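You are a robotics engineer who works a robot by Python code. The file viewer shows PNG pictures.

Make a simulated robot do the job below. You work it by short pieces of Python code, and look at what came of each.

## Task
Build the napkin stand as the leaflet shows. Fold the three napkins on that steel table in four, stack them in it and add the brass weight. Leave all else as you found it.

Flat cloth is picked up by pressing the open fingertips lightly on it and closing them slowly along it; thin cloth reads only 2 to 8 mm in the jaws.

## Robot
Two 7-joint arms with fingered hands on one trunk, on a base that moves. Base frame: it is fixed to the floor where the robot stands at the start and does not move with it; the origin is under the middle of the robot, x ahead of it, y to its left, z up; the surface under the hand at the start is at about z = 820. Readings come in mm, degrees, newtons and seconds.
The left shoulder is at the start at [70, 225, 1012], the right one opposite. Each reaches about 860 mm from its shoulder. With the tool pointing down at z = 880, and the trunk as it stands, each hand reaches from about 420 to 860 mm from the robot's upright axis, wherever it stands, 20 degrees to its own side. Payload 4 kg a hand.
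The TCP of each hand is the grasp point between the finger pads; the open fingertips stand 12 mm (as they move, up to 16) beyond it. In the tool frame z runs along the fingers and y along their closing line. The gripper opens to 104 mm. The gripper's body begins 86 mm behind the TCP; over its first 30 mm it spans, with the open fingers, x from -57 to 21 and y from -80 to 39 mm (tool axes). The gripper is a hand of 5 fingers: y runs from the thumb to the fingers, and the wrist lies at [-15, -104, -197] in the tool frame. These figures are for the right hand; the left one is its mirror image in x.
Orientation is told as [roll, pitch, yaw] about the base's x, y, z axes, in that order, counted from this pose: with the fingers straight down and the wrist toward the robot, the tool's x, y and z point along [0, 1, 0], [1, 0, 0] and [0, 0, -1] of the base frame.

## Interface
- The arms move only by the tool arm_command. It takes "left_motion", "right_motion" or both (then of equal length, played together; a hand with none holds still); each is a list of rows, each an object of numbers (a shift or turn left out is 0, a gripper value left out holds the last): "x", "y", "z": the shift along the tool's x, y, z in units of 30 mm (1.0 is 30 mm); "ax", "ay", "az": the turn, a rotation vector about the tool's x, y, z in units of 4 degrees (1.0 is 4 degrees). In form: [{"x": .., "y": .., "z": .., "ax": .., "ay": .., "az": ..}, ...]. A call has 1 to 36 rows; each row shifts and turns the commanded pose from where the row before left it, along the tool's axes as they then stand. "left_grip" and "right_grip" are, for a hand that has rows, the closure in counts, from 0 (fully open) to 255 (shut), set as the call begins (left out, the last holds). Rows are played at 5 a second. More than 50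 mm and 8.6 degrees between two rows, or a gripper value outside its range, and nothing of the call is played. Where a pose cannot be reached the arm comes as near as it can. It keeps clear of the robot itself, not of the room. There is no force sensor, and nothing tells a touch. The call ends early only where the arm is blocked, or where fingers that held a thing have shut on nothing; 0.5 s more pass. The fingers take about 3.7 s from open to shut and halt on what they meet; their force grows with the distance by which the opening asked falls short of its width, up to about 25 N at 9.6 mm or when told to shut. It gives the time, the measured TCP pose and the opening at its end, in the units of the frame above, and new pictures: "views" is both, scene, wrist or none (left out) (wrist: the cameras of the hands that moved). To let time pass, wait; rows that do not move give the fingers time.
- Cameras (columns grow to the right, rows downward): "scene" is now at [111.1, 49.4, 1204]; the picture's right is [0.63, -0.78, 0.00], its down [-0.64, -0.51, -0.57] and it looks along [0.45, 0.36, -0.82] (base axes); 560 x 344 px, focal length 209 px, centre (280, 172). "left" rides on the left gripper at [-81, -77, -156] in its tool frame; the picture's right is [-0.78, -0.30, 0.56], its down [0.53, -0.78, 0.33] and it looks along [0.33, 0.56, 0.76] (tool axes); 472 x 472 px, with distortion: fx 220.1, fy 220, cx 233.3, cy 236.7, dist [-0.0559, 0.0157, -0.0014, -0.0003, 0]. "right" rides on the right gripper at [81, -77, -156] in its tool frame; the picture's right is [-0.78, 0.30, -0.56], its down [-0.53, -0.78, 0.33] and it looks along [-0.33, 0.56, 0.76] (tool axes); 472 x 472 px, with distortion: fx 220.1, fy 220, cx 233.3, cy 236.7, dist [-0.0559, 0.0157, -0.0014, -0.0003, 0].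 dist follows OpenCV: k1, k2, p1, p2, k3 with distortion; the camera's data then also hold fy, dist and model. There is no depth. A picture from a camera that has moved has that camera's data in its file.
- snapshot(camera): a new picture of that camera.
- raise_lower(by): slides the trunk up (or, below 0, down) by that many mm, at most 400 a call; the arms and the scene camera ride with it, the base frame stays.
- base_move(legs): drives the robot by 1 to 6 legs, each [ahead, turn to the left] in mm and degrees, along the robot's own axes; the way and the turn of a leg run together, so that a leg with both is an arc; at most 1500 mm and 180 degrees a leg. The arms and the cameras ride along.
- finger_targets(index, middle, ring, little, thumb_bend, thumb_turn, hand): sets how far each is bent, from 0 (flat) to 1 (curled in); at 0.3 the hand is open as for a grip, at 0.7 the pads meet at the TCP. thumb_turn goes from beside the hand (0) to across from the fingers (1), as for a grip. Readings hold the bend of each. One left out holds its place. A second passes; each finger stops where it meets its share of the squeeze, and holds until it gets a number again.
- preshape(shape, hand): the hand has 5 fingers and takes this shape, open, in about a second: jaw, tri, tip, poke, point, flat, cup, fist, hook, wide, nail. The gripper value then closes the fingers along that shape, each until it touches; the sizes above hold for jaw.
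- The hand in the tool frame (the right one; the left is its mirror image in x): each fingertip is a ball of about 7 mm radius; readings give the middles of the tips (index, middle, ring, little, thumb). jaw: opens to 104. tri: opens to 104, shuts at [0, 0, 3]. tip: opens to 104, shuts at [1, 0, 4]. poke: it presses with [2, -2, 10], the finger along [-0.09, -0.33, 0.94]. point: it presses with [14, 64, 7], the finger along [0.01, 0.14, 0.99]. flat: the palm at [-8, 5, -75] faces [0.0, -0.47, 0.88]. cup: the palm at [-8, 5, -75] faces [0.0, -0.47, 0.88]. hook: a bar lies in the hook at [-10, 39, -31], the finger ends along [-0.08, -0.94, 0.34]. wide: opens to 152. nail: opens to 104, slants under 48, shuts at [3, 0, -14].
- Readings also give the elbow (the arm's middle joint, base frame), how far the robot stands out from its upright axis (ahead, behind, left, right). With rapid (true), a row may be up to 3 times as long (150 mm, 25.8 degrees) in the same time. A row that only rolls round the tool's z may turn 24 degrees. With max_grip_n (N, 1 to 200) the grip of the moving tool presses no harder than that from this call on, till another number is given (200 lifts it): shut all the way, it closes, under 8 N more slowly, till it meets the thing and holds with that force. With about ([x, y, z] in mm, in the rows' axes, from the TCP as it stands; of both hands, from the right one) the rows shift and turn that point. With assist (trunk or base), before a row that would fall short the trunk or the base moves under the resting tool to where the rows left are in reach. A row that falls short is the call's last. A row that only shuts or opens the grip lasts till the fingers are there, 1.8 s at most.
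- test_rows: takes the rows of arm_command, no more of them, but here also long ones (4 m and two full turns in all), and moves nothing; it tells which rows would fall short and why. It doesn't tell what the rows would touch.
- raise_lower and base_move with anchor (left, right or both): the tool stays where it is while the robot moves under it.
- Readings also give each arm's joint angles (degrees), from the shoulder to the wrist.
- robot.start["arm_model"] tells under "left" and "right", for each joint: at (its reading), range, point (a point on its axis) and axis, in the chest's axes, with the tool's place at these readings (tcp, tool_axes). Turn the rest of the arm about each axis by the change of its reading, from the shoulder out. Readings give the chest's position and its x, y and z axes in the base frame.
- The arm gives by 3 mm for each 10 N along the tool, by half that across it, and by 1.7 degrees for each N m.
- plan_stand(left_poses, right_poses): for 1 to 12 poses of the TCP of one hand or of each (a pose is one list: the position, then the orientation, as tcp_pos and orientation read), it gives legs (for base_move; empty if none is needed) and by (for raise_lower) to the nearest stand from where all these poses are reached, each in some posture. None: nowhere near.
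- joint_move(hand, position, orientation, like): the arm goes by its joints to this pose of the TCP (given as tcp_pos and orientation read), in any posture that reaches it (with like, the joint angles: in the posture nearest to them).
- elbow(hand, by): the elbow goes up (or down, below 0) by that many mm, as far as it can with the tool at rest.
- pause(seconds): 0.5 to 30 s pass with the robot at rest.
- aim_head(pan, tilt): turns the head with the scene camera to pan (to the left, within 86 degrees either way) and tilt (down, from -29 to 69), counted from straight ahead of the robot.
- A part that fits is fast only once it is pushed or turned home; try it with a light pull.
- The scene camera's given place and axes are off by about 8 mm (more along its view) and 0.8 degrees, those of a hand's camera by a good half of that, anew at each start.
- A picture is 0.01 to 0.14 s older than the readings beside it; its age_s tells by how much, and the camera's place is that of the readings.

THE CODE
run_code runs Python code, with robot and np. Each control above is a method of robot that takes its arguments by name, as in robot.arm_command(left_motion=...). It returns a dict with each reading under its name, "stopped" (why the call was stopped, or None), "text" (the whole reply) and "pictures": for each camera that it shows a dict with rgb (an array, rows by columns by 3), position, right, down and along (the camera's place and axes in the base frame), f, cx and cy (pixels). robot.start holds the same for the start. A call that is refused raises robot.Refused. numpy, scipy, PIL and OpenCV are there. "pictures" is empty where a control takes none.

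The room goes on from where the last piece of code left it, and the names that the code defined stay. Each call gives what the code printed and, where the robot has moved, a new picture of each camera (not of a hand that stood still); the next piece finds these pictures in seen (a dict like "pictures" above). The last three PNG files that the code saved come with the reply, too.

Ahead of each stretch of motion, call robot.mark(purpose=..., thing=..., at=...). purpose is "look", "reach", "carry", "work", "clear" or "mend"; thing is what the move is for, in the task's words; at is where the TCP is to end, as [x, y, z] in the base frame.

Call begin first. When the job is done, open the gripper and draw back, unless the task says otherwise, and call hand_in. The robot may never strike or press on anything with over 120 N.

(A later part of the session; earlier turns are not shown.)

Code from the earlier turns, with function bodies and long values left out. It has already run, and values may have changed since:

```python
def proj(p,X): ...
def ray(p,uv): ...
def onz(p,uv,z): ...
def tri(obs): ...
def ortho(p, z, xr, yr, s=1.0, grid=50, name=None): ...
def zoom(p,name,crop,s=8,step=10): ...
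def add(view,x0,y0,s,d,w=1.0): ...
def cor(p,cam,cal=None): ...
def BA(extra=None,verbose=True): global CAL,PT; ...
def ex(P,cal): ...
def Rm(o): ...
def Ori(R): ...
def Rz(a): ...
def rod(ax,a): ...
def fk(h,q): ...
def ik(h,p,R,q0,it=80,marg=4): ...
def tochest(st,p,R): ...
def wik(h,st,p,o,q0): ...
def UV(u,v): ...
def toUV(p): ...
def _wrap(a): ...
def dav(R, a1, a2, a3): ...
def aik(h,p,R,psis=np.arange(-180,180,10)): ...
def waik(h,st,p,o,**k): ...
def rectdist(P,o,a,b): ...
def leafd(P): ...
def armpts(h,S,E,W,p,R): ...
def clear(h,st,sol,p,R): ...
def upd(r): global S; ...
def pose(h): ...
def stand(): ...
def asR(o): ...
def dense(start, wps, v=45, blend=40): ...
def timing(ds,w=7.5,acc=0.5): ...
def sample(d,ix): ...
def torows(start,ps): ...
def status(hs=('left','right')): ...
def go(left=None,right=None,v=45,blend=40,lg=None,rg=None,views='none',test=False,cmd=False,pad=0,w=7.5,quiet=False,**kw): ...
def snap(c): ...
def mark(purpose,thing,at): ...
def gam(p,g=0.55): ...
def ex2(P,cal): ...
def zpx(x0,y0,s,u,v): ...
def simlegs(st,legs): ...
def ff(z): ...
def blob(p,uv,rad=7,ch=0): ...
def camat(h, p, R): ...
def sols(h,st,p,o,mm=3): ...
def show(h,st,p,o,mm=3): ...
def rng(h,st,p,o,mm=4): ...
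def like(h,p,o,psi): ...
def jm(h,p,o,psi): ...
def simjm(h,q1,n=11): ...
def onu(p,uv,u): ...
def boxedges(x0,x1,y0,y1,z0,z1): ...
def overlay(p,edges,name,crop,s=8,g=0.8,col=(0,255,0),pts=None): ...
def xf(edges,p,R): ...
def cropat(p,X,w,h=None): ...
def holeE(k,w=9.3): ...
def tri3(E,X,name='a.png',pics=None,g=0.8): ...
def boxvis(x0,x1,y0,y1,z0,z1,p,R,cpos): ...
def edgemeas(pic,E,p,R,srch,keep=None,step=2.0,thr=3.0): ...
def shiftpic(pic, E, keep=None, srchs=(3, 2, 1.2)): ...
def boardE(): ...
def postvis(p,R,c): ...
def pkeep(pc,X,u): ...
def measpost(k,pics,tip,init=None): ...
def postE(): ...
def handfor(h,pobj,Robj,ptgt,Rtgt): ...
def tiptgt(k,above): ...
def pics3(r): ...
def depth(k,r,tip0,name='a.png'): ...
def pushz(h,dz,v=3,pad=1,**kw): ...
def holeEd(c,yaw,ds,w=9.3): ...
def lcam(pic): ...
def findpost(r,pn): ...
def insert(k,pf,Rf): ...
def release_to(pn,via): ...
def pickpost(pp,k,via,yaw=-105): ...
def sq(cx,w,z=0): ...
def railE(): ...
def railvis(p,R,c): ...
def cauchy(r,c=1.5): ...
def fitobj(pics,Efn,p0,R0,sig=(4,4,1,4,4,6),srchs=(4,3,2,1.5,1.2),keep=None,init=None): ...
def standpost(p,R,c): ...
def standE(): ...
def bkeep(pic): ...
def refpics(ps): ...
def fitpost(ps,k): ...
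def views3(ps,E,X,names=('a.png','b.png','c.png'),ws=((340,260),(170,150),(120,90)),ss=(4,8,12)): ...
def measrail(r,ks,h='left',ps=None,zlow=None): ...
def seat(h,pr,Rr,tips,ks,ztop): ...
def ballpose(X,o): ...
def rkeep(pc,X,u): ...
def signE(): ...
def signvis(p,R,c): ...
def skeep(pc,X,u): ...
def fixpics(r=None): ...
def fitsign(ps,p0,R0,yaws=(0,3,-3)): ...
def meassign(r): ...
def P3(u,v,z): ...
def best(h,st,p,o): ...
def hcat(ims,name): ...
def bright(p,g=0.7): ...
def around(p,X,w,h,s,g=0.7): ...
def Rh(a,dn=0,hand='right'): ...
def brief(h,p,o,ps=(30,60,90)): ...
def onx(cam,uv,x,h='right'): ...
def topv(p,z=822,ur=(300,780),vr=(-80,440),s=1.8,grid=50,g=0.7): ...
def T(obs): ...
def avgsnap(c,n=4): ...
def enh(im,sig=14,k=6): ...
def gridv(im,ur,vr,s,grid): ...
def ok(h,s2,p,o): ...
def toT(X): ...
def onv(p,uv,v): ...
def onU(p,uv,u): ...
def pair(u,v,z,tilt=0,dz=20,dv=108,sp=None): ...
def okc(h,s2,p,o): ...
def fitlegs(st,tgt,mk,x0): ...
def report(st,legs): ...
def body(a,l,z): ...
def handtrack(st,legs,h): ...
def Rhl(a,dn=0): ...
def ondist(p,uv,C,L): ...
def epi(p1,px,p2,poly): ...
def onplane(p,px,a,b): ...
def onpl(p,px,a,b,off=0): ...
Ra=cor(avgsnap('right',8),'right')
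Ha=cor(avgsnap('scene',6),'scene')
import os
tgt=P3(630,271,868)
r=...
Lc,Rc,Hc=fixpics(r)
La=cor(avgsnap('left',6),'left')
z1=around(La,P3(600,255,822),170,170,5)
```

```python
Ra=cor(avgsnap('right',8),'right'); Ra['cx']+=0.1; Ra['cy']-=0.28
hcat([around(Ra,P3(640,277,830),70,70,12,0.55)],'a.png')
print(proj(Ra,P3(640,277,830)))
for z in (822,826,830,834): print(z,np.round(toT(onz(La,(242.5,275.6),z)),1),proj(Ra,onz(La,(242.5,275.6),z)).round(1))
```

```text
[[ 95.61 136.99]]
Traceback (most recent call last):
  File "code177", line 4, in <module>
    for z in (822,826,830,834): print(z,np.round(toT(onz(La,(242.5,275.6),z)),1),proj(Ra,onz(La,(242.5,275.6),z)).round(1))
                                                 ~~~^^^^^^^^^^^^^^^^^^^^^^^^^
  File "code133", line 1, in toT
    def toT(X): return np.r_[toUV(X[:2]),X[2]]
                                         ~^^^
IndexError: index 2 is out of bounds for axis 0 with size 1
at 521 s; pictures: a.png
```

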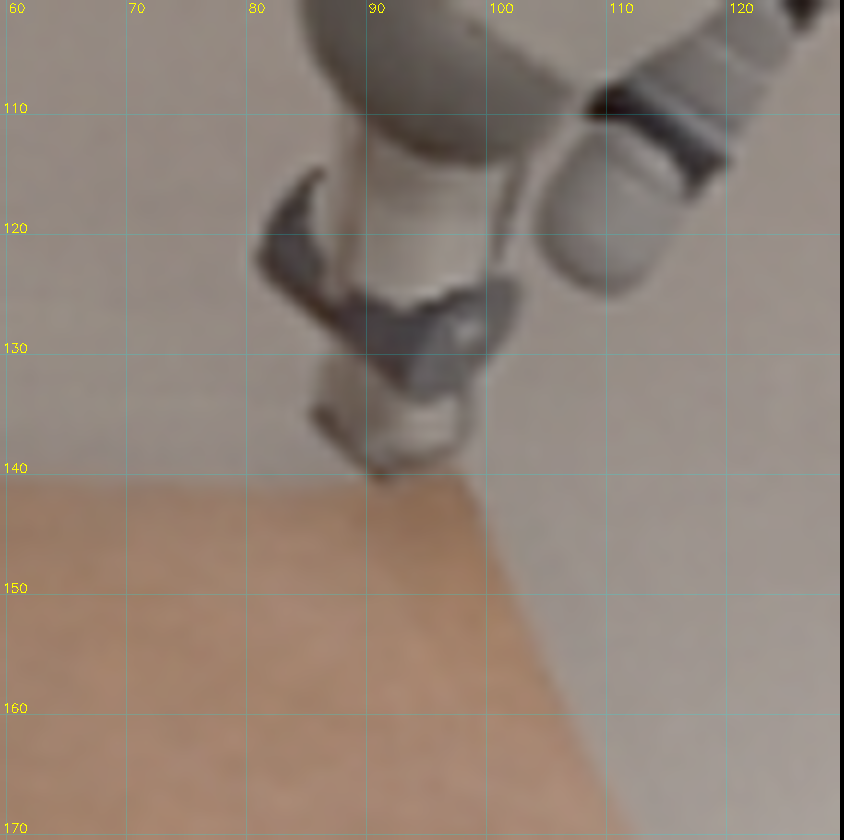

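```python
for z in (822,826,830,834):
    X_=np.ravel(onz(La,(242.5,275.6),z)); print(z,np.round(toT(X_),1),proj(Ra,X_).round(1))
for px in [(260,280),(290,286.5),(243,288),(231,330),(224,357)]:
    print(px,np.round(toT(np.ravel(onz(La,px,822))),1))
```

```text
822 [645.8 282.  822. ] [[ 95.6 137.8]]
826 [643.3 281.4 826. ] [[ 96.7 137.1]]
830 [640.7 280.8 830. ] [[ 97.8 136.5]]
834 [638.2 280.2 834. ] [[ 99.  135.8]]
(260, 280) [624.3 278.6 822. ]
(290, 286.5) [592.4 274.4 822. ]
(243, 288) [643.1 269.  822. ]
(231, 330) [650.7 225.7 822. ]
(224, 357) [654.5 199.2 822. ]
at 521 s; pictures: none, as the robot has not moved
```

```python
tgt=P3(639.3,276.5,832.3)
mark('reach','brown napkin',tgt)
r=go(left=[(P3(639.3,276.5,846),[0,0,-60],12),(tgt,[0,0,-60],7)],v=12,blend=5,lg=191,cmd=True,views='wrist')
L1=cor(r['pictures']['left'],'left')
print(np.round(toT(pose('left')[0]),1))
mark('work','brown napkin',tgt)
r=upd(robot.arm_command(left_motion=[{'x':0}]*6,left_grip=255,max_grip_n=7,views='both')); status(('left',))
Lc,Rc,Hc=fixpics(r)
hcat([around(L1,tgt,100,100,6),around(Lc,tgt,100,100,6),around(Rc,tgt,70,70,8,0.55)],'a.png')
```

```text
left [889.6, 265.8, 833.5] [0.2, -0.2, -60.3] w 28.1 q [ 38.  23. -41.  65.  12. -60.  50.] E [899.0, 669.0, 1066.0]
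stand [ 511.1  867.3  -78.5 1301.6] t 522.0 stopped None
  err left [ 0.5 -1.3  1.2] [-0.1 -0.3 -0.3]
[639.9 277.8 833.5]
left [889.4, 265.6, 833.8] [0.1, -0.3, -60.3] w 0.0 q [ 38.  23. -41.  65.  12. -60.  50.] E [899.0, 669.0, 1066.0]
stand [ 511.   867.1  -78.5 1301.5] t 525.3 stopped None
at 525 s; pictures: scene, left, a.png
```

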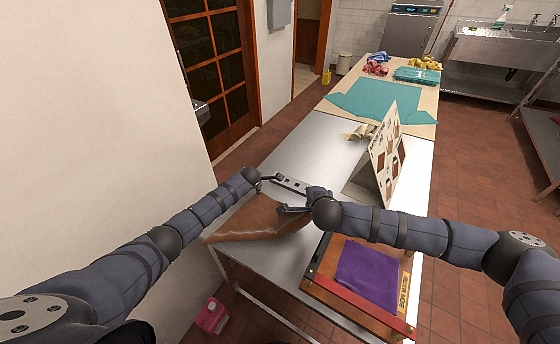

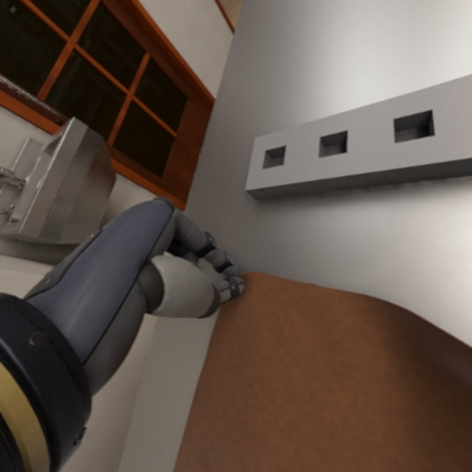

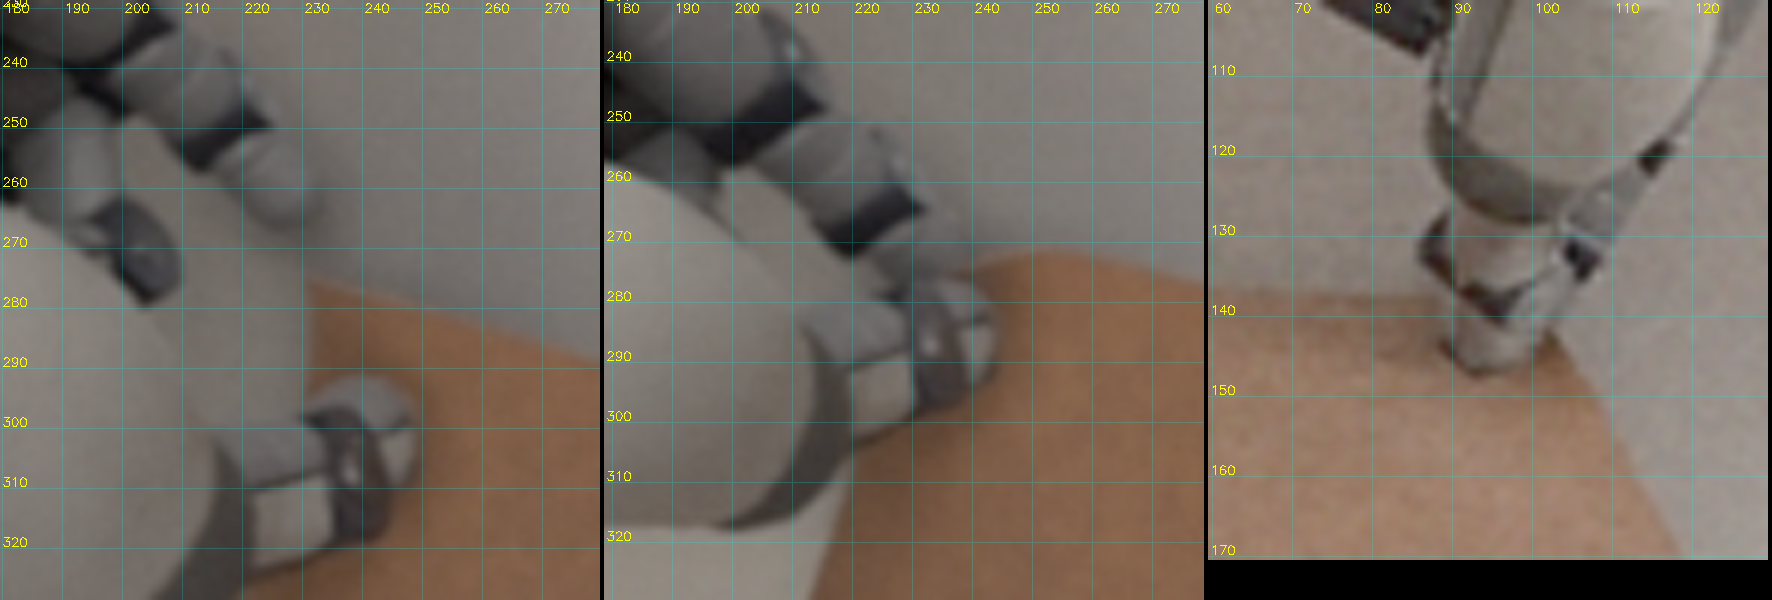

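```python
L_=[(P3(642,275,862),[0,0,-62],14),(P3(660,262,930),[0,0,-75],24),(P3(690,175,1120),[-3,-3,-100]),(P3(697,25,1195),[-5,-5,-110])]
R_=[(P3(385,218,965),[0,-10,-68],14),(P3(385,215,1000),[2,-9,-66],24),(P3(383,165,1130),[7,-5,-60]),(P3(383,25,1195),[10,-3,-58])]
mark('work','brown napkin',L_[-1][0])
r=go(left=L_,right=R_,v=34,blend=50,cmd=True,views='both',pad=3)
if r:
    Lc,Rc,Hc=fixpics(r)
    hcat([zoom(bright(Hc,0.7),None,(140,100,400,344),3,20),zoom(bright(Lc,0.7),None,(150,150,472,472),2.2,40)],'a.png')
```

```text
left [967.4, 512.4, 1195.0] [-4.8, -4.9, -110.1] w 0.0 q [  4.  76.  22. 115.  98. -79.  -7.] E [1066.0, 884.0, 1228.0]
right [652.6, 538.7, 1195.8] [9.9, -2.7, -58.0] w 0.0 q [  88.   13.  -71.  132.   60. -100.   94.] E [316.0, 423.0, 1298.0]
stand [ 511.9  866.9  -78.5 1300.5] t 530.0 stopped None
  err left [ 0.7 -0.8  0. ] [ 0.  -0.2 -0.1]
  err right [-1.2  0.3  0.8] [ 0.2  0.2 -0. ]
at 531 s; pictures: scene, right, left, a.png
```

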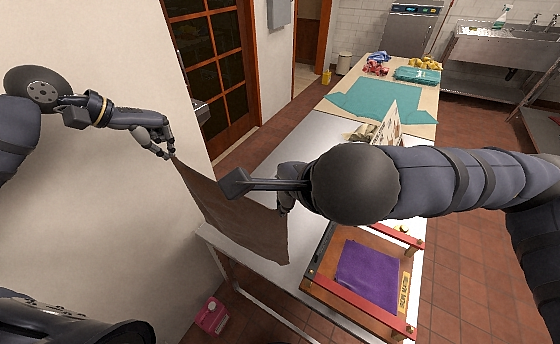

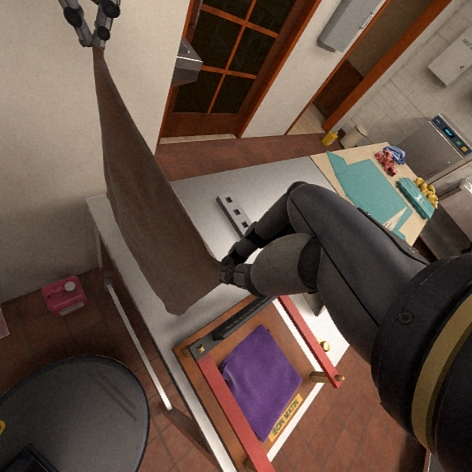

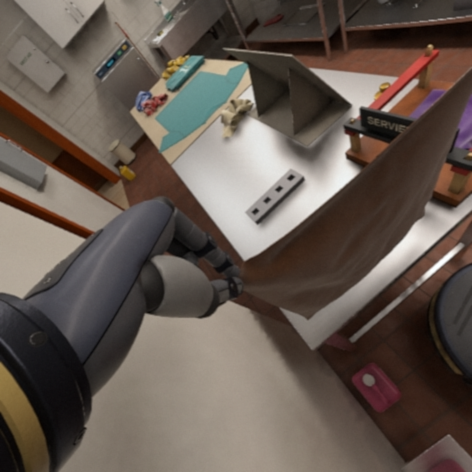

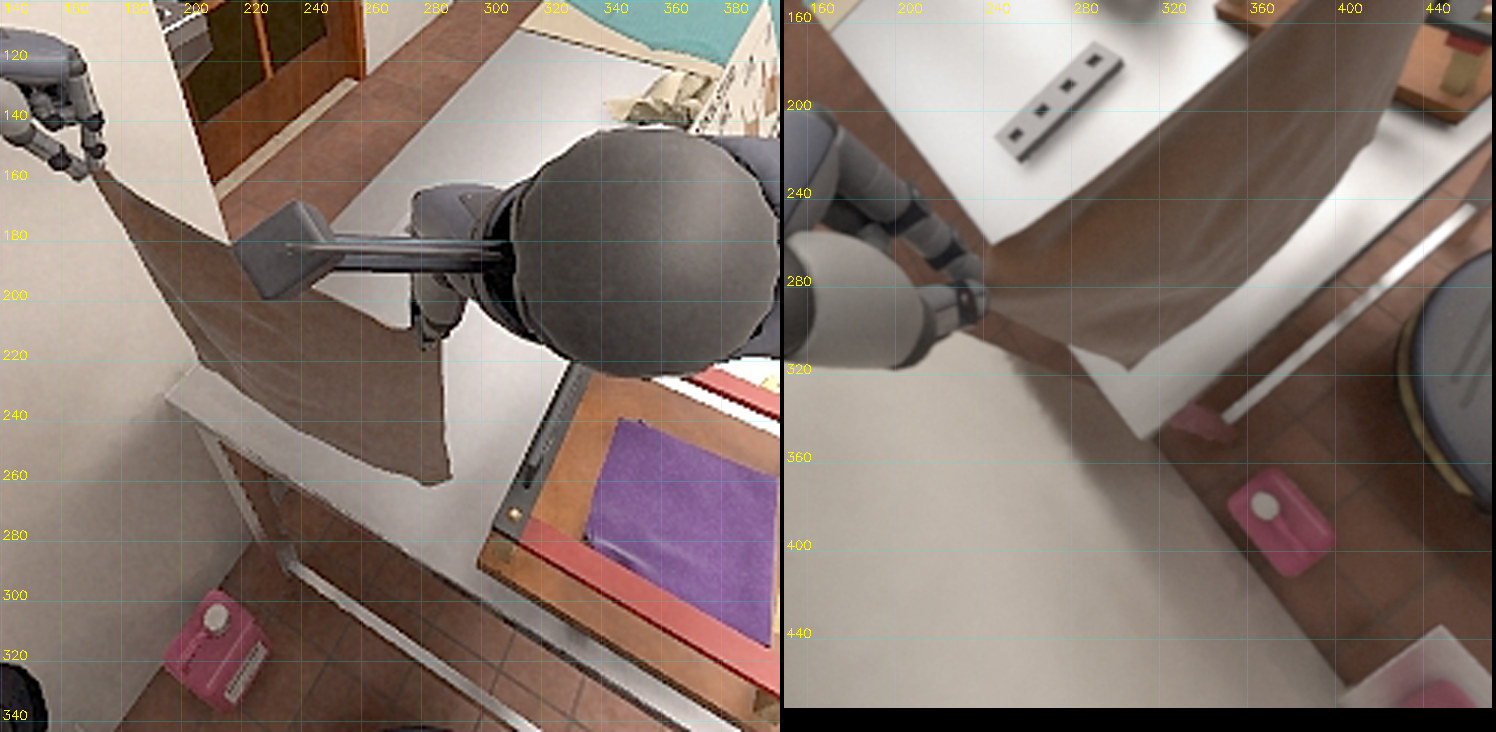

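```python
Ra=cor(avgsnap('right',8),'right'); Ra['cx']+=0.1; Ra['cy']-=0.28
Ha=cor(avgsnap('scene',6),'scene'); Ha['cx']-=0.07; Ha['cy']-=0.6
hcat([zoom(bright(Ha,0.6),None,(190,190,300,275),7,10),zoom(bright(Ra,0.5),None,(90,170,250,330),4,10)],'a.png')
T([(Lc,(306,318)),(Ha,(205,219))]); T([(Ra,(180,315)),(Ha,(289,259))])
```

```text
u,v,z [699.   42.4] 883.5 [[-0.3, -0.44], [-0.2, 0.22]]
u,v,z [371.  48.] 925.8 [[1.51, -0.1], [-0.81, 0.59]]
at 532 s; pictures: a.png
```

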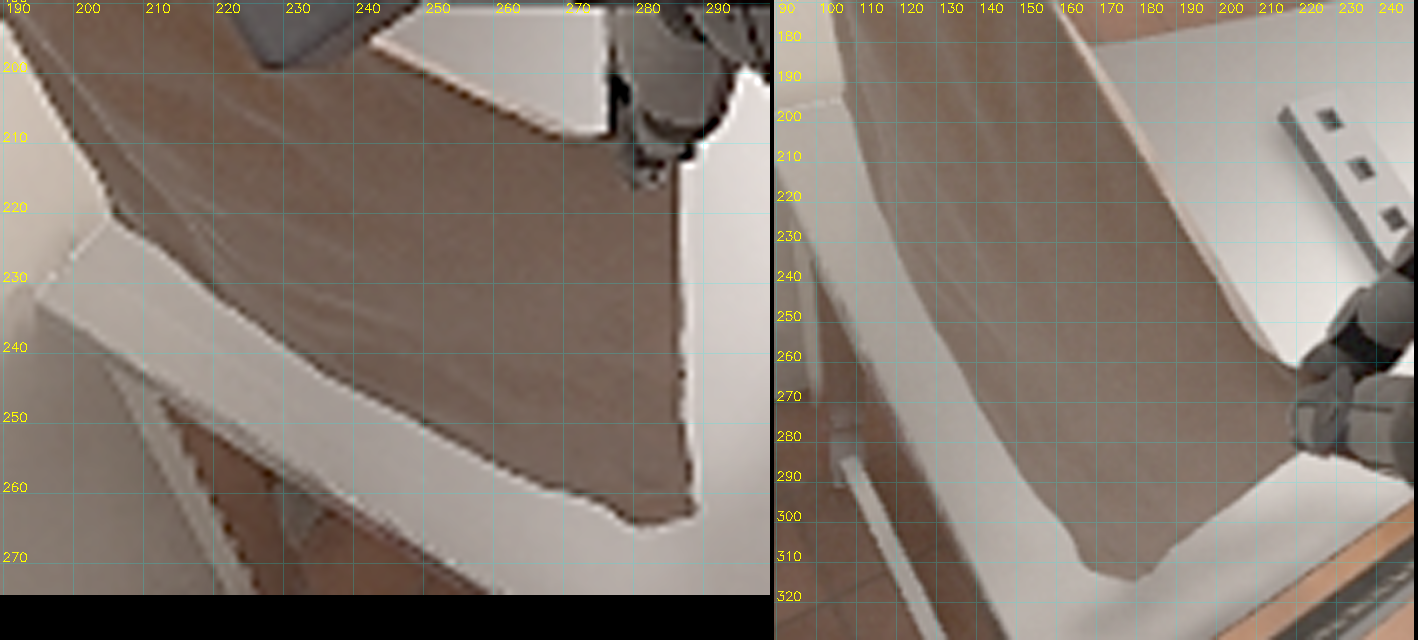

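```python
L_=[(P3(699,72,1148),[-4,-3,-108]),(P3(701,185,1040),[-2,-6,-104]),(P3(701,300,945),[0,-10,-100])]
R_=[(P3(383,72,1148),[8,-3,-60]),(P3(383,185,1040),[4,-6,-66]),(P3(383,300,945),[0,-10,-72])]
mark('work','brown napkin',L_[-1][0])
r=go(left=L_,right=R_,v=28,blend=50,cmd=True,views='both')
if r:
    Lc,Rc,Hc=fixpics(r)
    hcat([topv(Hc,822,(330,800),(-80,440),1.3),topv(Lc,822,(330,800),(-80,440),1.3),topv(Rc,822,(330,800),(-80,440),1.3,g=0.55)],'a.png')
```

```text
left [948.9, 237.2, 944.7] [0.2, -9.9, -100.2] w 0.0 q [ 43.  34. -31.  65.  57. -49. -17.] E [959.0, 679.0, 1109.0]
right [630.5, 264.5, 945.7] [-0.3, -9.8, -71.9] w 0.0 q [ 69.  19. -93.  89.  23. -65.  80.] E [275.0, 445.0, 1184.0]
stand [ 511.5  866.4  -78.5 1300.3] t 535.5 stopped None
  err left [ 0.2 -1.5 -0.3] [ 0.1 -0.2 -0.2]
  err right [-1.2  0.2  0.7] [0.1 0.3 0. ]
at 536 s; pictures: scene, right, left, a.png
```

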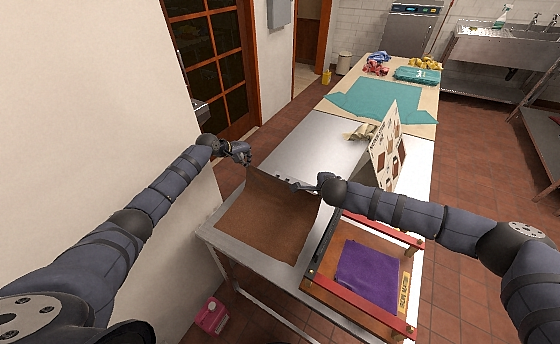

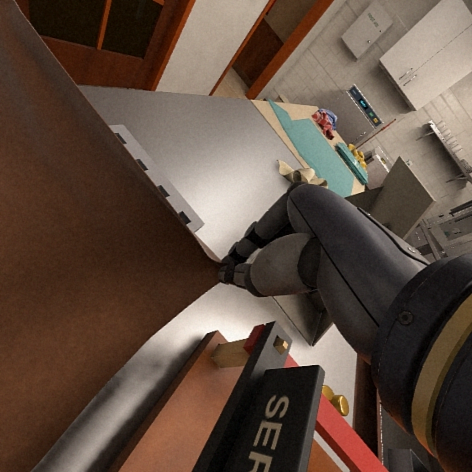

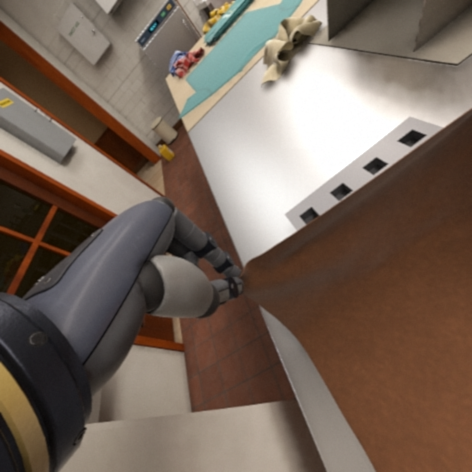

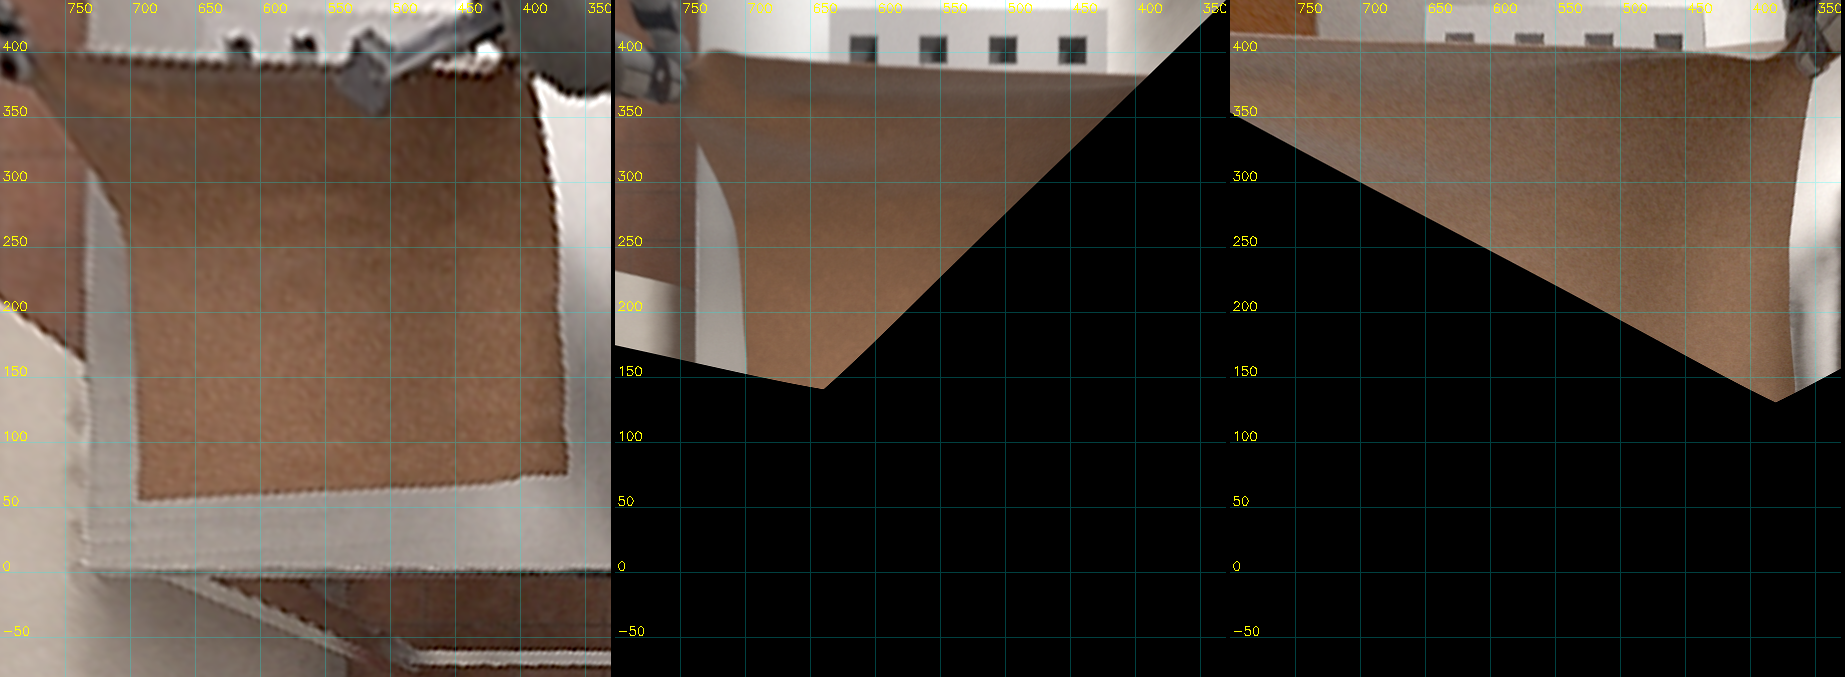

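```python
def handpts(h):
    P=[]
    for (y,z) in [(65,-50),(60,-85),(40,-48),(15,-52),(0,-75),(-30,-105),(20,-120),(-60,-135),(-20,-150)]:
        P+= [(-58,y,z),(-20,y,z),(24,y,z)]
    for a in np.linspace(0,2*np.pi,12,endpoint=False):
        for c in [np.array([-15,-80,-172.]),np.array([-15,-104,-197.])]:
            e1=np.array([1.,0,0]); e2=np.array([0,0.7,-0.71]); P.append(tuple(c+42*(np.cos(a)*e1+np.sin(a)*e2)))
    P+=[(-8,-10,8),(8,-10,8),(-8,10,8),(8,10,8),(-10,-68,-70),(20,-68,-70),(-10,-45,-25),(15,-45,-25)]
    P=np.array(P,float)
    Q=[P]
    idx=[(i,j) for i in range(27) for j in range(i) if np.linalg.norm(P[i]-P[j])<70]
    Q.append(np.array([(P[i]+P[j])/2 for i,j in idx]))
    P=np.vstack(Q)
    if h=='left': P[:,0]*=-1
    return P
BOX=[(28,328,15,312,819,847),(40,318,28,54,912,924),(40,318,273,299,912,924),(288,314,25,302,912,938),(295,307,70,257,924,987),(288,314,28,54,847,946),(288,314,273,299,847,946),(43,69,28,54,847,946),(43,69,273,299,847,946)]
def sclear(h,p,o):
    W=np.array(p)+handpts(h)@asR(o).T; Q=np.c_[toUV(W[:,:2]),W[:,2]]
    return min(np.linalg.norm(np.maximum(np.maximum(np.array(b[::2])-Q,Q-np.array(b[1::2])),0),axis=1).min() for b in BOX)
st=stand()
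for o in [[0,-24,-72],[-12,-20,-72],[-20,-20,-72],[-12,-20,-82],[-20,-20,-82],[-12,-20,-92],[-20,-15,-90],[-25,-20,-75]]:
    print(o,[round(sclear('right',P3(372,v,z),o)) for v,z in ((150,930),(105,880),(78,842),(60,842),(40,870))]); brief('right',P3(372,75,842),o,(30,60,90))
print(sclear('right',P3(402,30,842),[0,-24,-72]))
```

```text
[0, -24, -72] [6, 0, 0, 0, 0]
right d 428 30 q[17, 15, -81, 103, -41, -77, 81] Ez991 | 60 q[41, 13, -107, 103, -25, -91, 102] Ez1049 | 90 q[61, 3, -129, 103, -5, -97, 125] Ez1128
[-12, -20, -72] [21, 11, 0, 2, 10]
right d 448 30 q[20, 8, -83, 99, -37, -90, 73] Ez992 | 60 q[42, 6, -106, 99, -16, -101, 94] Ez1052 | 90 q[62, -4, -127, 99, 8, -102, 118] Ez1135
[-20, -20, -72] [30, 24, 14, 14, 20]
right d 468 30 q[21, 3, -85, 93, -38, -97, 70] Ez993 | 60 q[42, 1, -107, 93, -14, -107, 91] Ez1052 | 90 q[61, -9, -127, 93, 13, -107, 114] Ez1133
[-12, -20, -82] [20, 13, 6, 6, 12]
right d 468 30 q[22, 3, -84, 94, -36, -99, 79] Ez994 | 60 q[43, 1, -106, 94, -11, -108, 100] Ez1054 | 90 q[62, -8, -126, 94, 17, -107, 124] Ez1136
[-20, -20, -82] [30, 23, 19, 17, 20]
right d 491 30 q[23, -2, -85, 87, -37, -105, 76] Ez997 | 90 q[61, -12, -126, 87, 21, -111, 119] Ez1134
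[-12, -20, -92] [20, 13, 12, 10, 12]
right d 490 30 q[23, -2, -84, 88, -34, -107, 85] Ez998 | 90 q[61, -12, -125, 88, 25, -111, 129] Ez1137
[-20, -15, -90] [31, 24, 21, 18, 21]
right d 504 30 q[25, -5, -82, 84, -30, -110, 78] Ez1004 | 90 q[62, -14, -123, 84, 31, -110, 121] Ez1142
[-25, -20, -75] [36, 29, 23, 23, 26]
right d 490 30 q[22, -1, -86, 88, -39, -103, 70] Ez996 | 90 q[60, -12, -127, 88, 18, -111, 113] Ez1131
19.184622986619893
at 536 s; pictures: none, as the robot has not moved
```

```python
L_=[(P3(698,228,992),[0,-14,-100]),(P3(695,140,945),[0,-19,-100]),(P3(694,88,884),[0,-22,-100])]
R_=[(P3(383,247,992),[-3,-13,-72]),(P3(381,160,945),[-11,-17,-72]),(P3(379,108,884),[-16,-20,-72])]
for b in R_: print(round(sclear('right',b[0],b[1])))
mark('work','brown napkin',L_[-1][0])
r=go(left=L_,right=R_,v=24,blend=40,cmd=True,views='both')
if r:
    Lc,Rc,Hc=fixpics(r)
    hcat([topv(Hc,822,(330,780),(-40,340),1.4),topv(Lc,822,(330,780),(-40,340),1.4),topv(Rc,822,(330,780),(-40,340),1.4,g=0.55)],'a.png')
```

```text
53
36
25
left [960.3, 449.2, 883.9] [0.3, -21.7, -100.5] w 0.0 q [ -9.  60. -17. 100.  67. -14. -14.] E [1023.0, 906.0, 1133.0]
right [641.5, 456.4, 885.3] [-16.2, -20.0, -71.8] w 0.0 q [  57.    2. -112.  100.    0. -105.   99.] E [363.0, 487.0, 1115.0]
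stand [ 511.4  866.4  -78.5 1301.7] t 538.6 stopped None
  err left [ 1.6 -1.4 -0.1] [ 0.2 -0.3 -0.4]
  err right [-1.6  0.4  1.3] [-0.1  0.2  0.1]
at 539 s; pictures: scene, right, left, a.png
```

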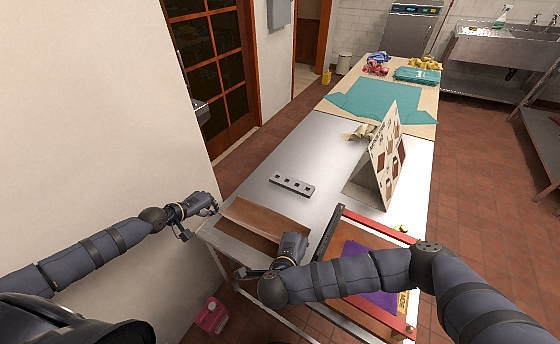

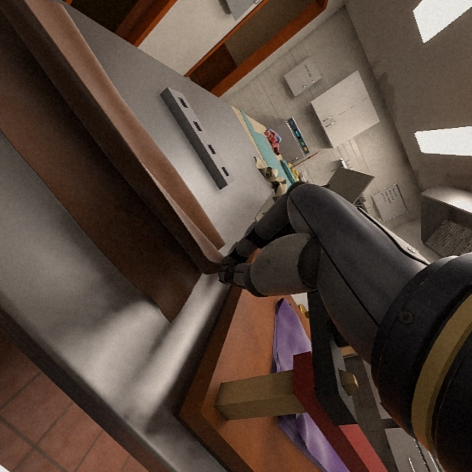

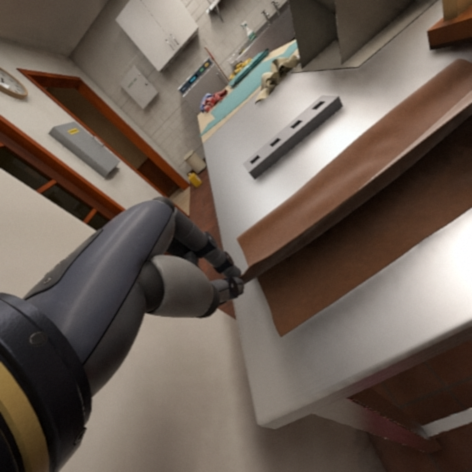

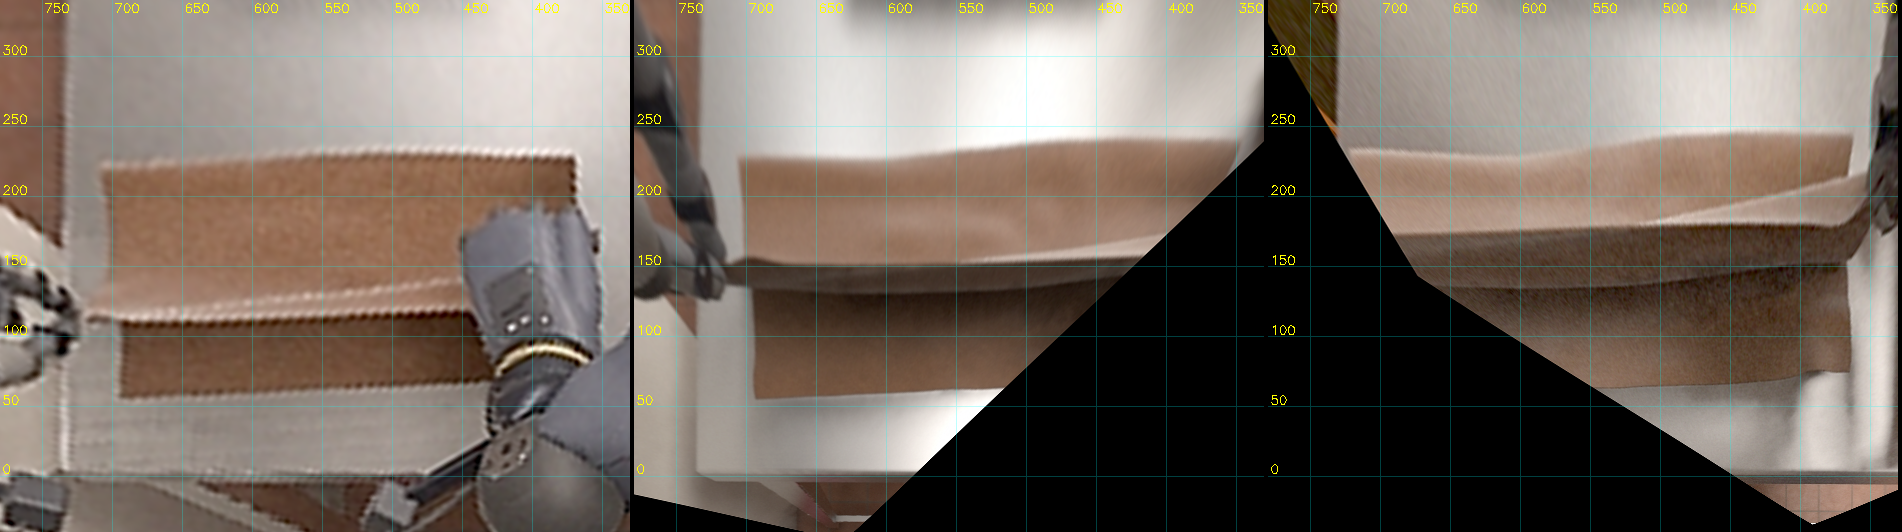

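```python
L_=[(P3(694,66,856),[0,-26,-100]),(P3(693,59,840),[0,-27,-100],8)]
R_=[(P3(377,83,856),[-16,-23,-70]),(P3(376,76,840),[-17,-24,-70],8)]
for b in R_: print(round(sclear('right',b[0],b[1])))
print(round(sclear('right',P3(380,45,850),[-17,-24,-70])),round(sclear('right',P3(390,20,900),[-15,-20,-70])))
mark('work','brown napkin',L_[-1][0])
r=go(left=L_,right=R_,v=14,blend=12,cmd=True,views='both')
if r:
    Lc,Rc,Hc=fixpics(r)
    hcat([topv(Hc,824,(330,780),(-40,340),1.4),topv(Lc,824,(330,780),(-40,340),1.4),topv(Rc,824,(330,780),(-40,340),1.4,g=0.55)],'a.png')
```

```text
10
9
18 40
left [961.6, 478.1, 840.5] [0.3, -26.8, -100.5] w 0.0 q [  0.  69. -44.  95.  71.  12. -11.] E [1046.0, 889.0, 1170.0]
right [640.8, 489.1, 840.7] [-17.2, -23.6, -69.6] w 0.0 q [  46.    2. -114.   95.  -14. -105.   98.] E [360.0, 526.0, 1067.0]
stand [ 511.4  866.7  -78.5 1300.2] t 540.3 stopped None
  err left [ 1.6 -1.5  0.5] [ 0.1 -0.3 -0.4]
  err right [-1.9  1.   0.7] [0.3 0.3 0.3]
at 540 s; pictures: scene, right, left, a.png
```

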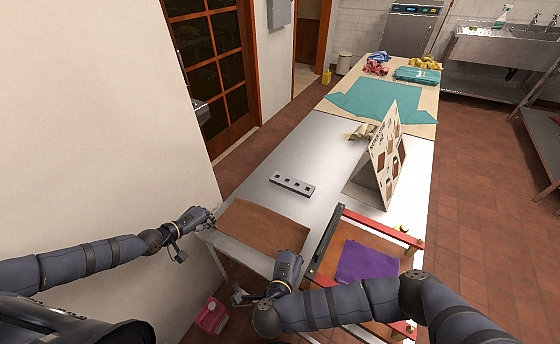

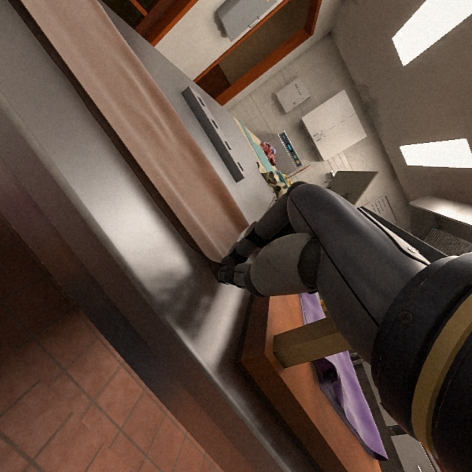

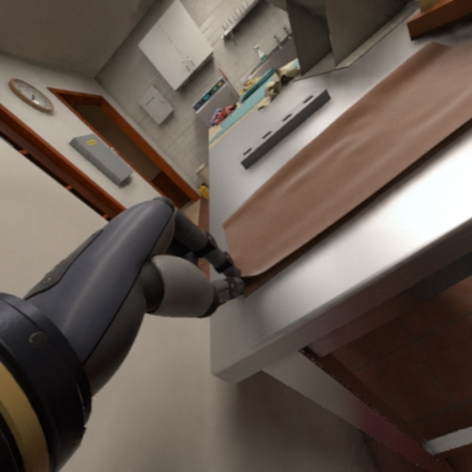

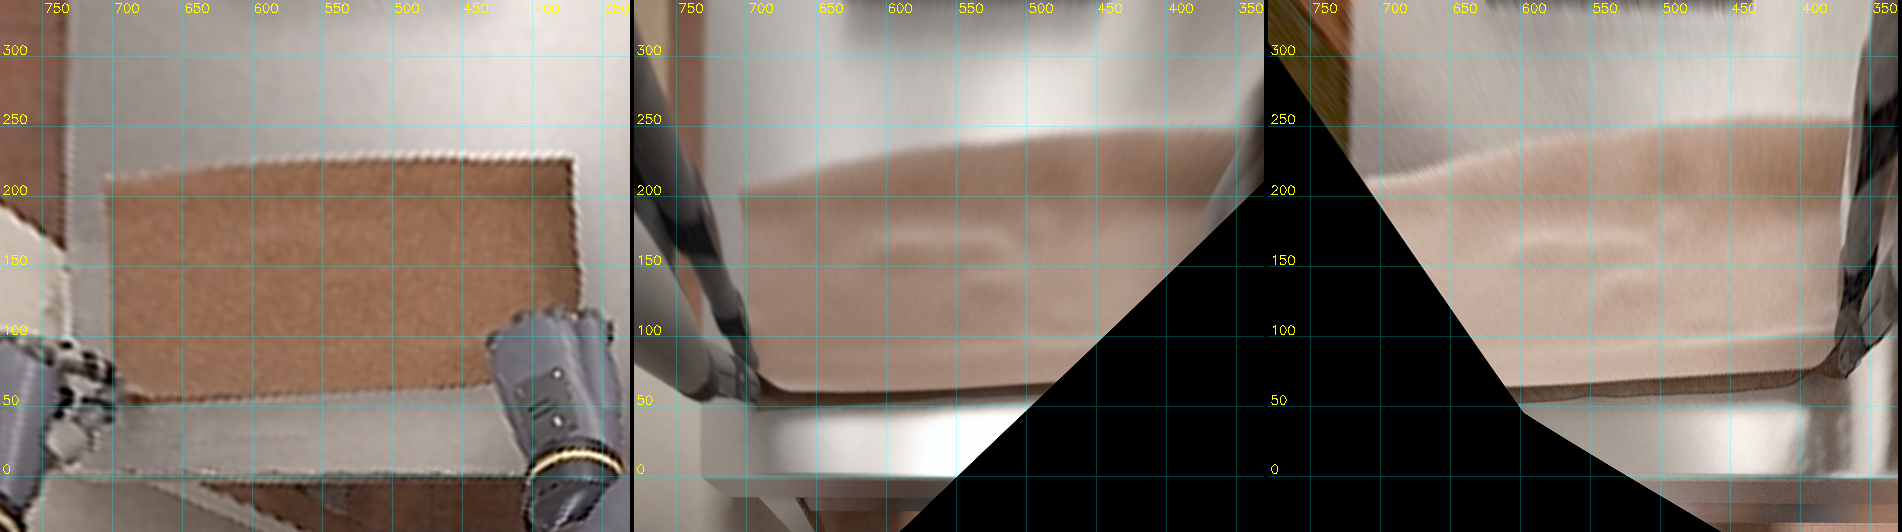

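```python
L_=[(P3(693,58,840.5),[0,-27,-100],0.4),(P3(694,32,850),[0,-27,-100],12),(P3(690,28,900),[0,-18,-108],25),(P3(625,165,955),[0,-4,-152]),(P3(541,193,905),[0,0,-184.6])]
R_=[(P3(376.3,75,840.5),[-17,-24,-70],0.4),(P3(385,49,852),[-17,-24,-70],12),(P3(410,28,905),[-13,-15,-64],25),(P3(490,55,955),[-3,-4,-30]),(P3(541,85,905),[0,0,-4.6])]
print([round(sclear('right',b[0],b[1])) for b in R_])
st=stand()
for a in L_[2:]: print(best('left',st,a[0],a[1]))
print(best('left',st,P3(541,193,832),[0,0,-184.6])); brief('left',P3(541,193,832),[0,0,-184.6],(0,30,60,90)); brief('right',P3(541,85,832),[0,0,-4.6],(30,60,90))
go(left=L_,right=R_,v=40,blend=18,cmd=True,test=True)
```

```text
[10, 22, 61, 126, 132]
d=413 -20:54 0:54 20:54 40:54 60:54 80:54 100:30
d=514 0:63 20:63 40:63 60:59 80:29 100:17 120:25
d=567 10:150 30:150 50:130 70:100 90:85 110:87 130:105
d=596 -20:150 0:150 20:150 40:150 60:139 80:120 100:113 120:120
left d 597 0 q[39, 3, 4, 50, 35, -102, -108] Ez1055 | 30 q[41, 15, -24, 50, 63, -92, -100] Ez1069 | 60 q[49, 25, -54, 50, 90, -79, -97] Ez1107 | 90 q[62, 29, -87, 50, 118, -67, -100] Ez1159
right d 563 30 q[35, -10, -61, 64, 38, -55, -20] Ez1042 | 60 q[50, -5, -85, 64, 53, -44, -5] Ez1092 | 90 q[65, -7, -109, 64, 67, -30, 9] Ez1159
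rows 20 TEST: every row is in reach
left fingertips at the last pose, as now bent (base frame): [[794.0, 359.0, 900.0], [800.0, 349.0, 963.0], [801.0, 332.0, 970.0], [801.0, 320.0, 974.0], [806.0, 356.0, 902.0]]
right fingertips at the last pose, as now bent (base frame): [[808.0, 469.0, 902.0], [802.0, 458.0, 965.0], [799.0, 442.0, 972.0], [797.0, 430.0, 977.0], [798.0, 466.0, 902.0]]
at 540 s; pictures: scene
```

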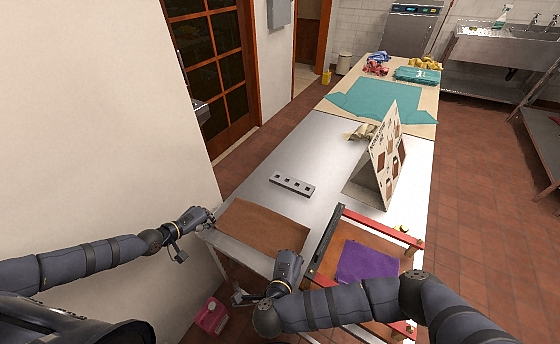

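```python
mark('clear','brown napkin',L_[2][0])
r=go(left=L_[:3],right=R_[:3],v=40,blend=10,cmd=True,lg=222,rg=222,quiet=True)
mark('reach','brown napkin',P3(541,85,832))
r=go(left=L_[3:],right=R_[3:],v=40,blend=40,cmd=True,lg=85,rg=85,views='both')
Lc,Rc,Hc=fixpics(r)
hcat([topv(Hc,824,(330,780),(-20,300),1.4),topv(Lc,824,(330,780),(-20,300),1.4),topv(Rc,824,(330,780),(-20,300),1.4,g=0.55)],'a.png')
```

```text
left [798.5, 358.0, 904.6] [-0.1, -0.1, 175.0] w 70.7 q [  84.   32. -120.   62.  -34.   58.   78.] E [959.0, 594.0, 1262.0]
right [804.5, 466.7, 904.9] [-0.1, 0.1, -4.4] w 68.6 q [ 59.  -2. -87.  76.  56. -49.   5.] E [391.0, 482.0, 1133.0]
stand [ 511.5  866.7  -78.5 1301.8] t 546.4 stopped None
  err left [ 0.7 -0.2 -0.4] [ 0.1  0.1 -0.4]
  err right [-1.9  0.8 -0.1] [-0.1  0.1  0.2]
at 546 s; pictures: scene, right, left, a.png
```

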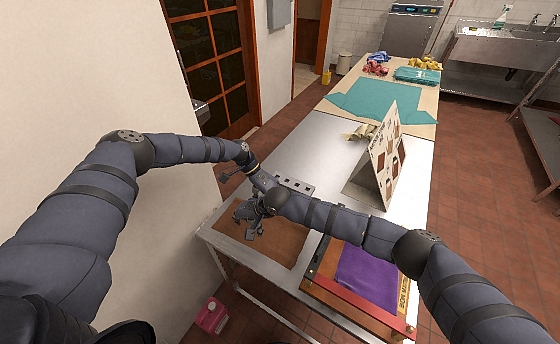

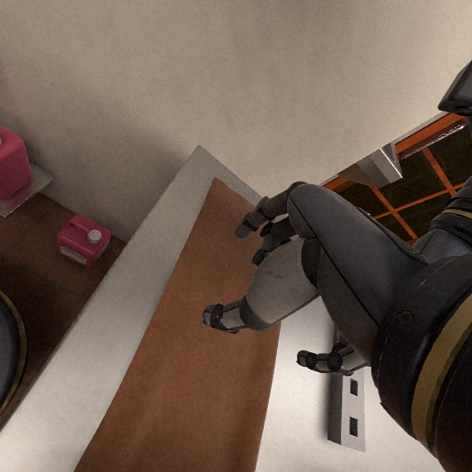

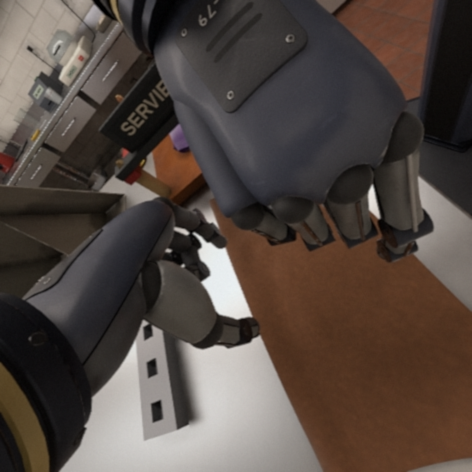

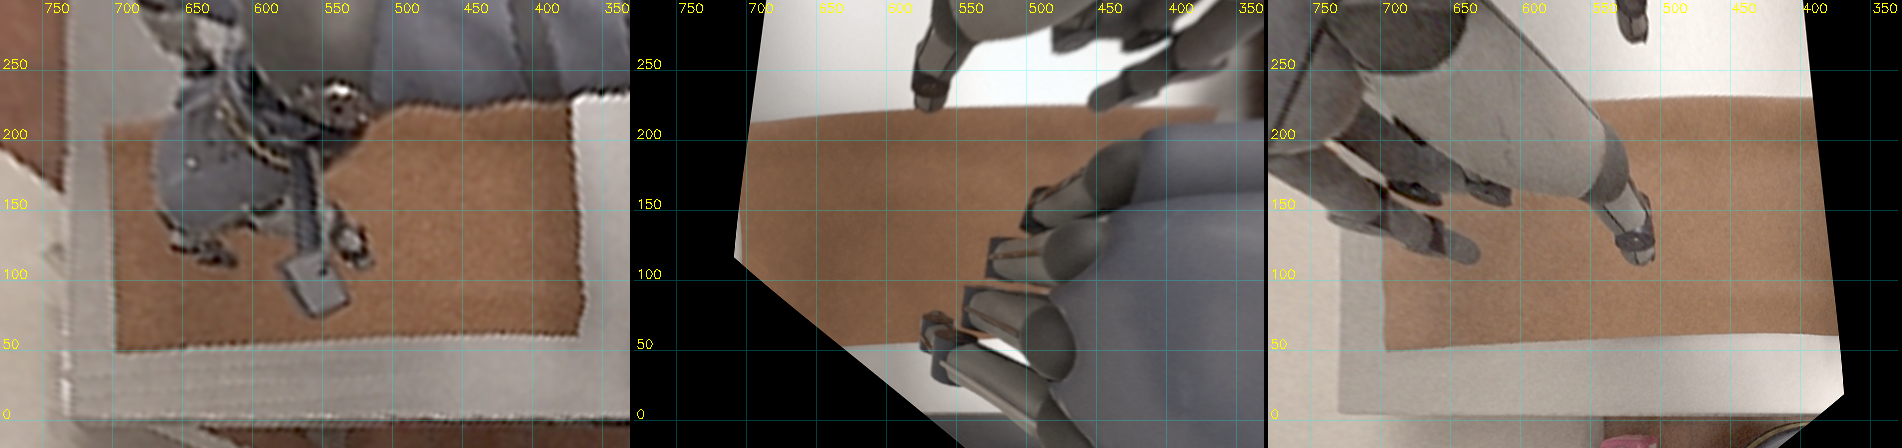

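```python
print(r['text'][-1500:])
a,b=pair(520,105,1172)
go(left=[(P3(544,193,833),[0,0,-184.6]),(P3(544,193,900),[0,0,-184.6]),a],right=[(P3(541,85,833),[0,0,-4.6]),(P3(541,85,900),[0,0,-4.6]),b],test=True)
for q in [pair(250,162,1172),pair(266,162,1010),pair(172,162,928,10,14),pair(102,162,878,20,4)]:
    go(left=[a,q[0]],right=[b,q[1]],test=True)
```

```text
clock: 546.4
left_tcp_pos: [798.5, 358.0, 904.6]
left_orientation: [-0.1, -0.1, 175.0]
left_gripper_width: 70.7
left_shape: tip
left_bend: [0.43, 0.93, 0.95, 0.96, 0.43, 1.0]
left_fingertips: [[0.3, 42.2, 4.6], [8.0, -1.9, -46.6], [25.2, -7.5, -55.6], [35.8, -8.4, -62.4], [-0.3, -42.1, 2.4]]
left_joint angles: [84.0, 31.8, -120.3, 62.2, -34.0, 58.4, 77.9]
left_elbow: [959.0, 594.0, 1262.0]
right_tcp_pos: [804.5, 466.7, 904.9]
right_orientation: [-0.1, 0.1, -4.4]
right_gripper_width: 68.6
right_shape: tip
right_bend: [0.43, 0.93, 0.95, 0.96, 0.43, 1.0]
right_fingertips: [[0.1, 41.6, 4.3], [-9.0, -4.2, -46.6], [-24.7, -7.1, -55.2], [-35.8, -7.5, -62.8], [-0.9, -42.6, 3.9]]
right_joint angles: [58.9, -1.8, -86.7, 75.6, 56.0, -49.4, 4.6]
right_elbow: [391.0, 482.0, 1133.0]
left joints allow a turn about the tool's z of: [170.0, -50.0]
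right joints allow a turn about the tool's z of: [70.0, -50.0]
trunk travel left (down, up): [-796.0, 144.0]
robot x, y, heading: [511.1, 870.2, -78.4]
stands out: [640.0, 270.0, 460.0, 310.0]
chest position: [511.5, 866.7, 1301.8]
chest axes: [[0.1999, -0.9798, -0.0001], [0.9798, 0.1999, -0.0002], [0.0002, -0.0001, 1.0]]
head pan, tilt: [14.0, 44.9]
rows 10 TEST: every row is in reach
left fingertips at the last pose, as now bent (base frame): [[736.0, 397.0, 1177.0], [780.0, 385.0, 1229.0], [783.0, 368.0, 1237.0], [783.0, 357.0, 1244.0], [820.0, 390.0, 1179.0]]
right fingertips at the last pose, as now bent (base frame): [[832.0, 497.0, 1159.0], [786.0, 492.0, 1210.0], [781.0, 476.0, 1218.0], [780.0, 465.0, 1225.0], [747.0, 504.0, 1160.0]]
rows 14 TEST: every row is in reach
left fingertips at the last pose, as now bent (base frame): [[463.0, 360.0, 1176.0], [507.0, 349.0, 1227.0], [509.0, 332.0, 1235.0], [510.0, 321.0, 1242.0], [547.0, 354.0, 1178.0]]
right fingertips at the last pose, as now bent (base frame): [[558.0, 462.0, 1159.0], [512.0, 457.0, 1210.0], [508.0, 441.0, 1218.0], [506.0, 430.0, 1225.0], [474.0, 469.0, 1160.0]]
rows 14 TEST: every row is in reach
left fingertips at the last pose, as now bent (base frame): [[480.0, 359.0, 1014.0], [523.0, 348.0, 1065.0], [526.0, 331.0, 1073.0], [526.0, 320.0, 1080.0], [563.0, 353.0, 1015.0]]
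right fingertips at the last pose, as now bent (base frame): [[574.0, 462.0, 997.0], [527.0, 456.0, 1048.0], [523.0, 440.0, 1056.0], [521.0, 430.0, 1063.0], [489.0, 469.0, 998.0]]
rows 17 TEST: every row is in reach
left fingertips at the last pose, as now bent (base frame): [[388.0, 366.0, 921.0], [422.0, 355.0, 979.0], [423.0, 338.0, 988.0], [422.0, 327.0, 995.0], [470.0, 360.0, 937.0]]
right fingertips at the last pose, as now bent (base frame): [[481.0, 469.0, 925.0], [426.0, 464.0, 968.0], [420.0, 449.0, 975.0], [417.0, 438.0, 982.0], [397.0, 476.0, 912.0]]
rows 19 TEST: left hand would fall short: row 18, 19 (row 18: the arm would meet the robot's body; short by 30.0 mm and 1.0 degrees; no clear posture reaches the last pose from here; with assist the robot looks for a place from which the rows are in reach)
left fingertips at the last pose, as now bent (base frame): [[321.0, 371.0, 859.0], [345.0, 362.0, 922.0], [345.0, 345.0, 931.0], [342.0, 334.0, 938.0], [399.0, 365.0, 889.0]]
right fingertips at the last pose, as now bent (base frame): [[409.0, 475.0, 887.0], [348.0, 471.0, 920.0], [341.0, 456.0, 926.0], [337.0, 445.0, 932.0], [329.0, 482.0, 859.0]]
at 546 s; pictures: scene
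```

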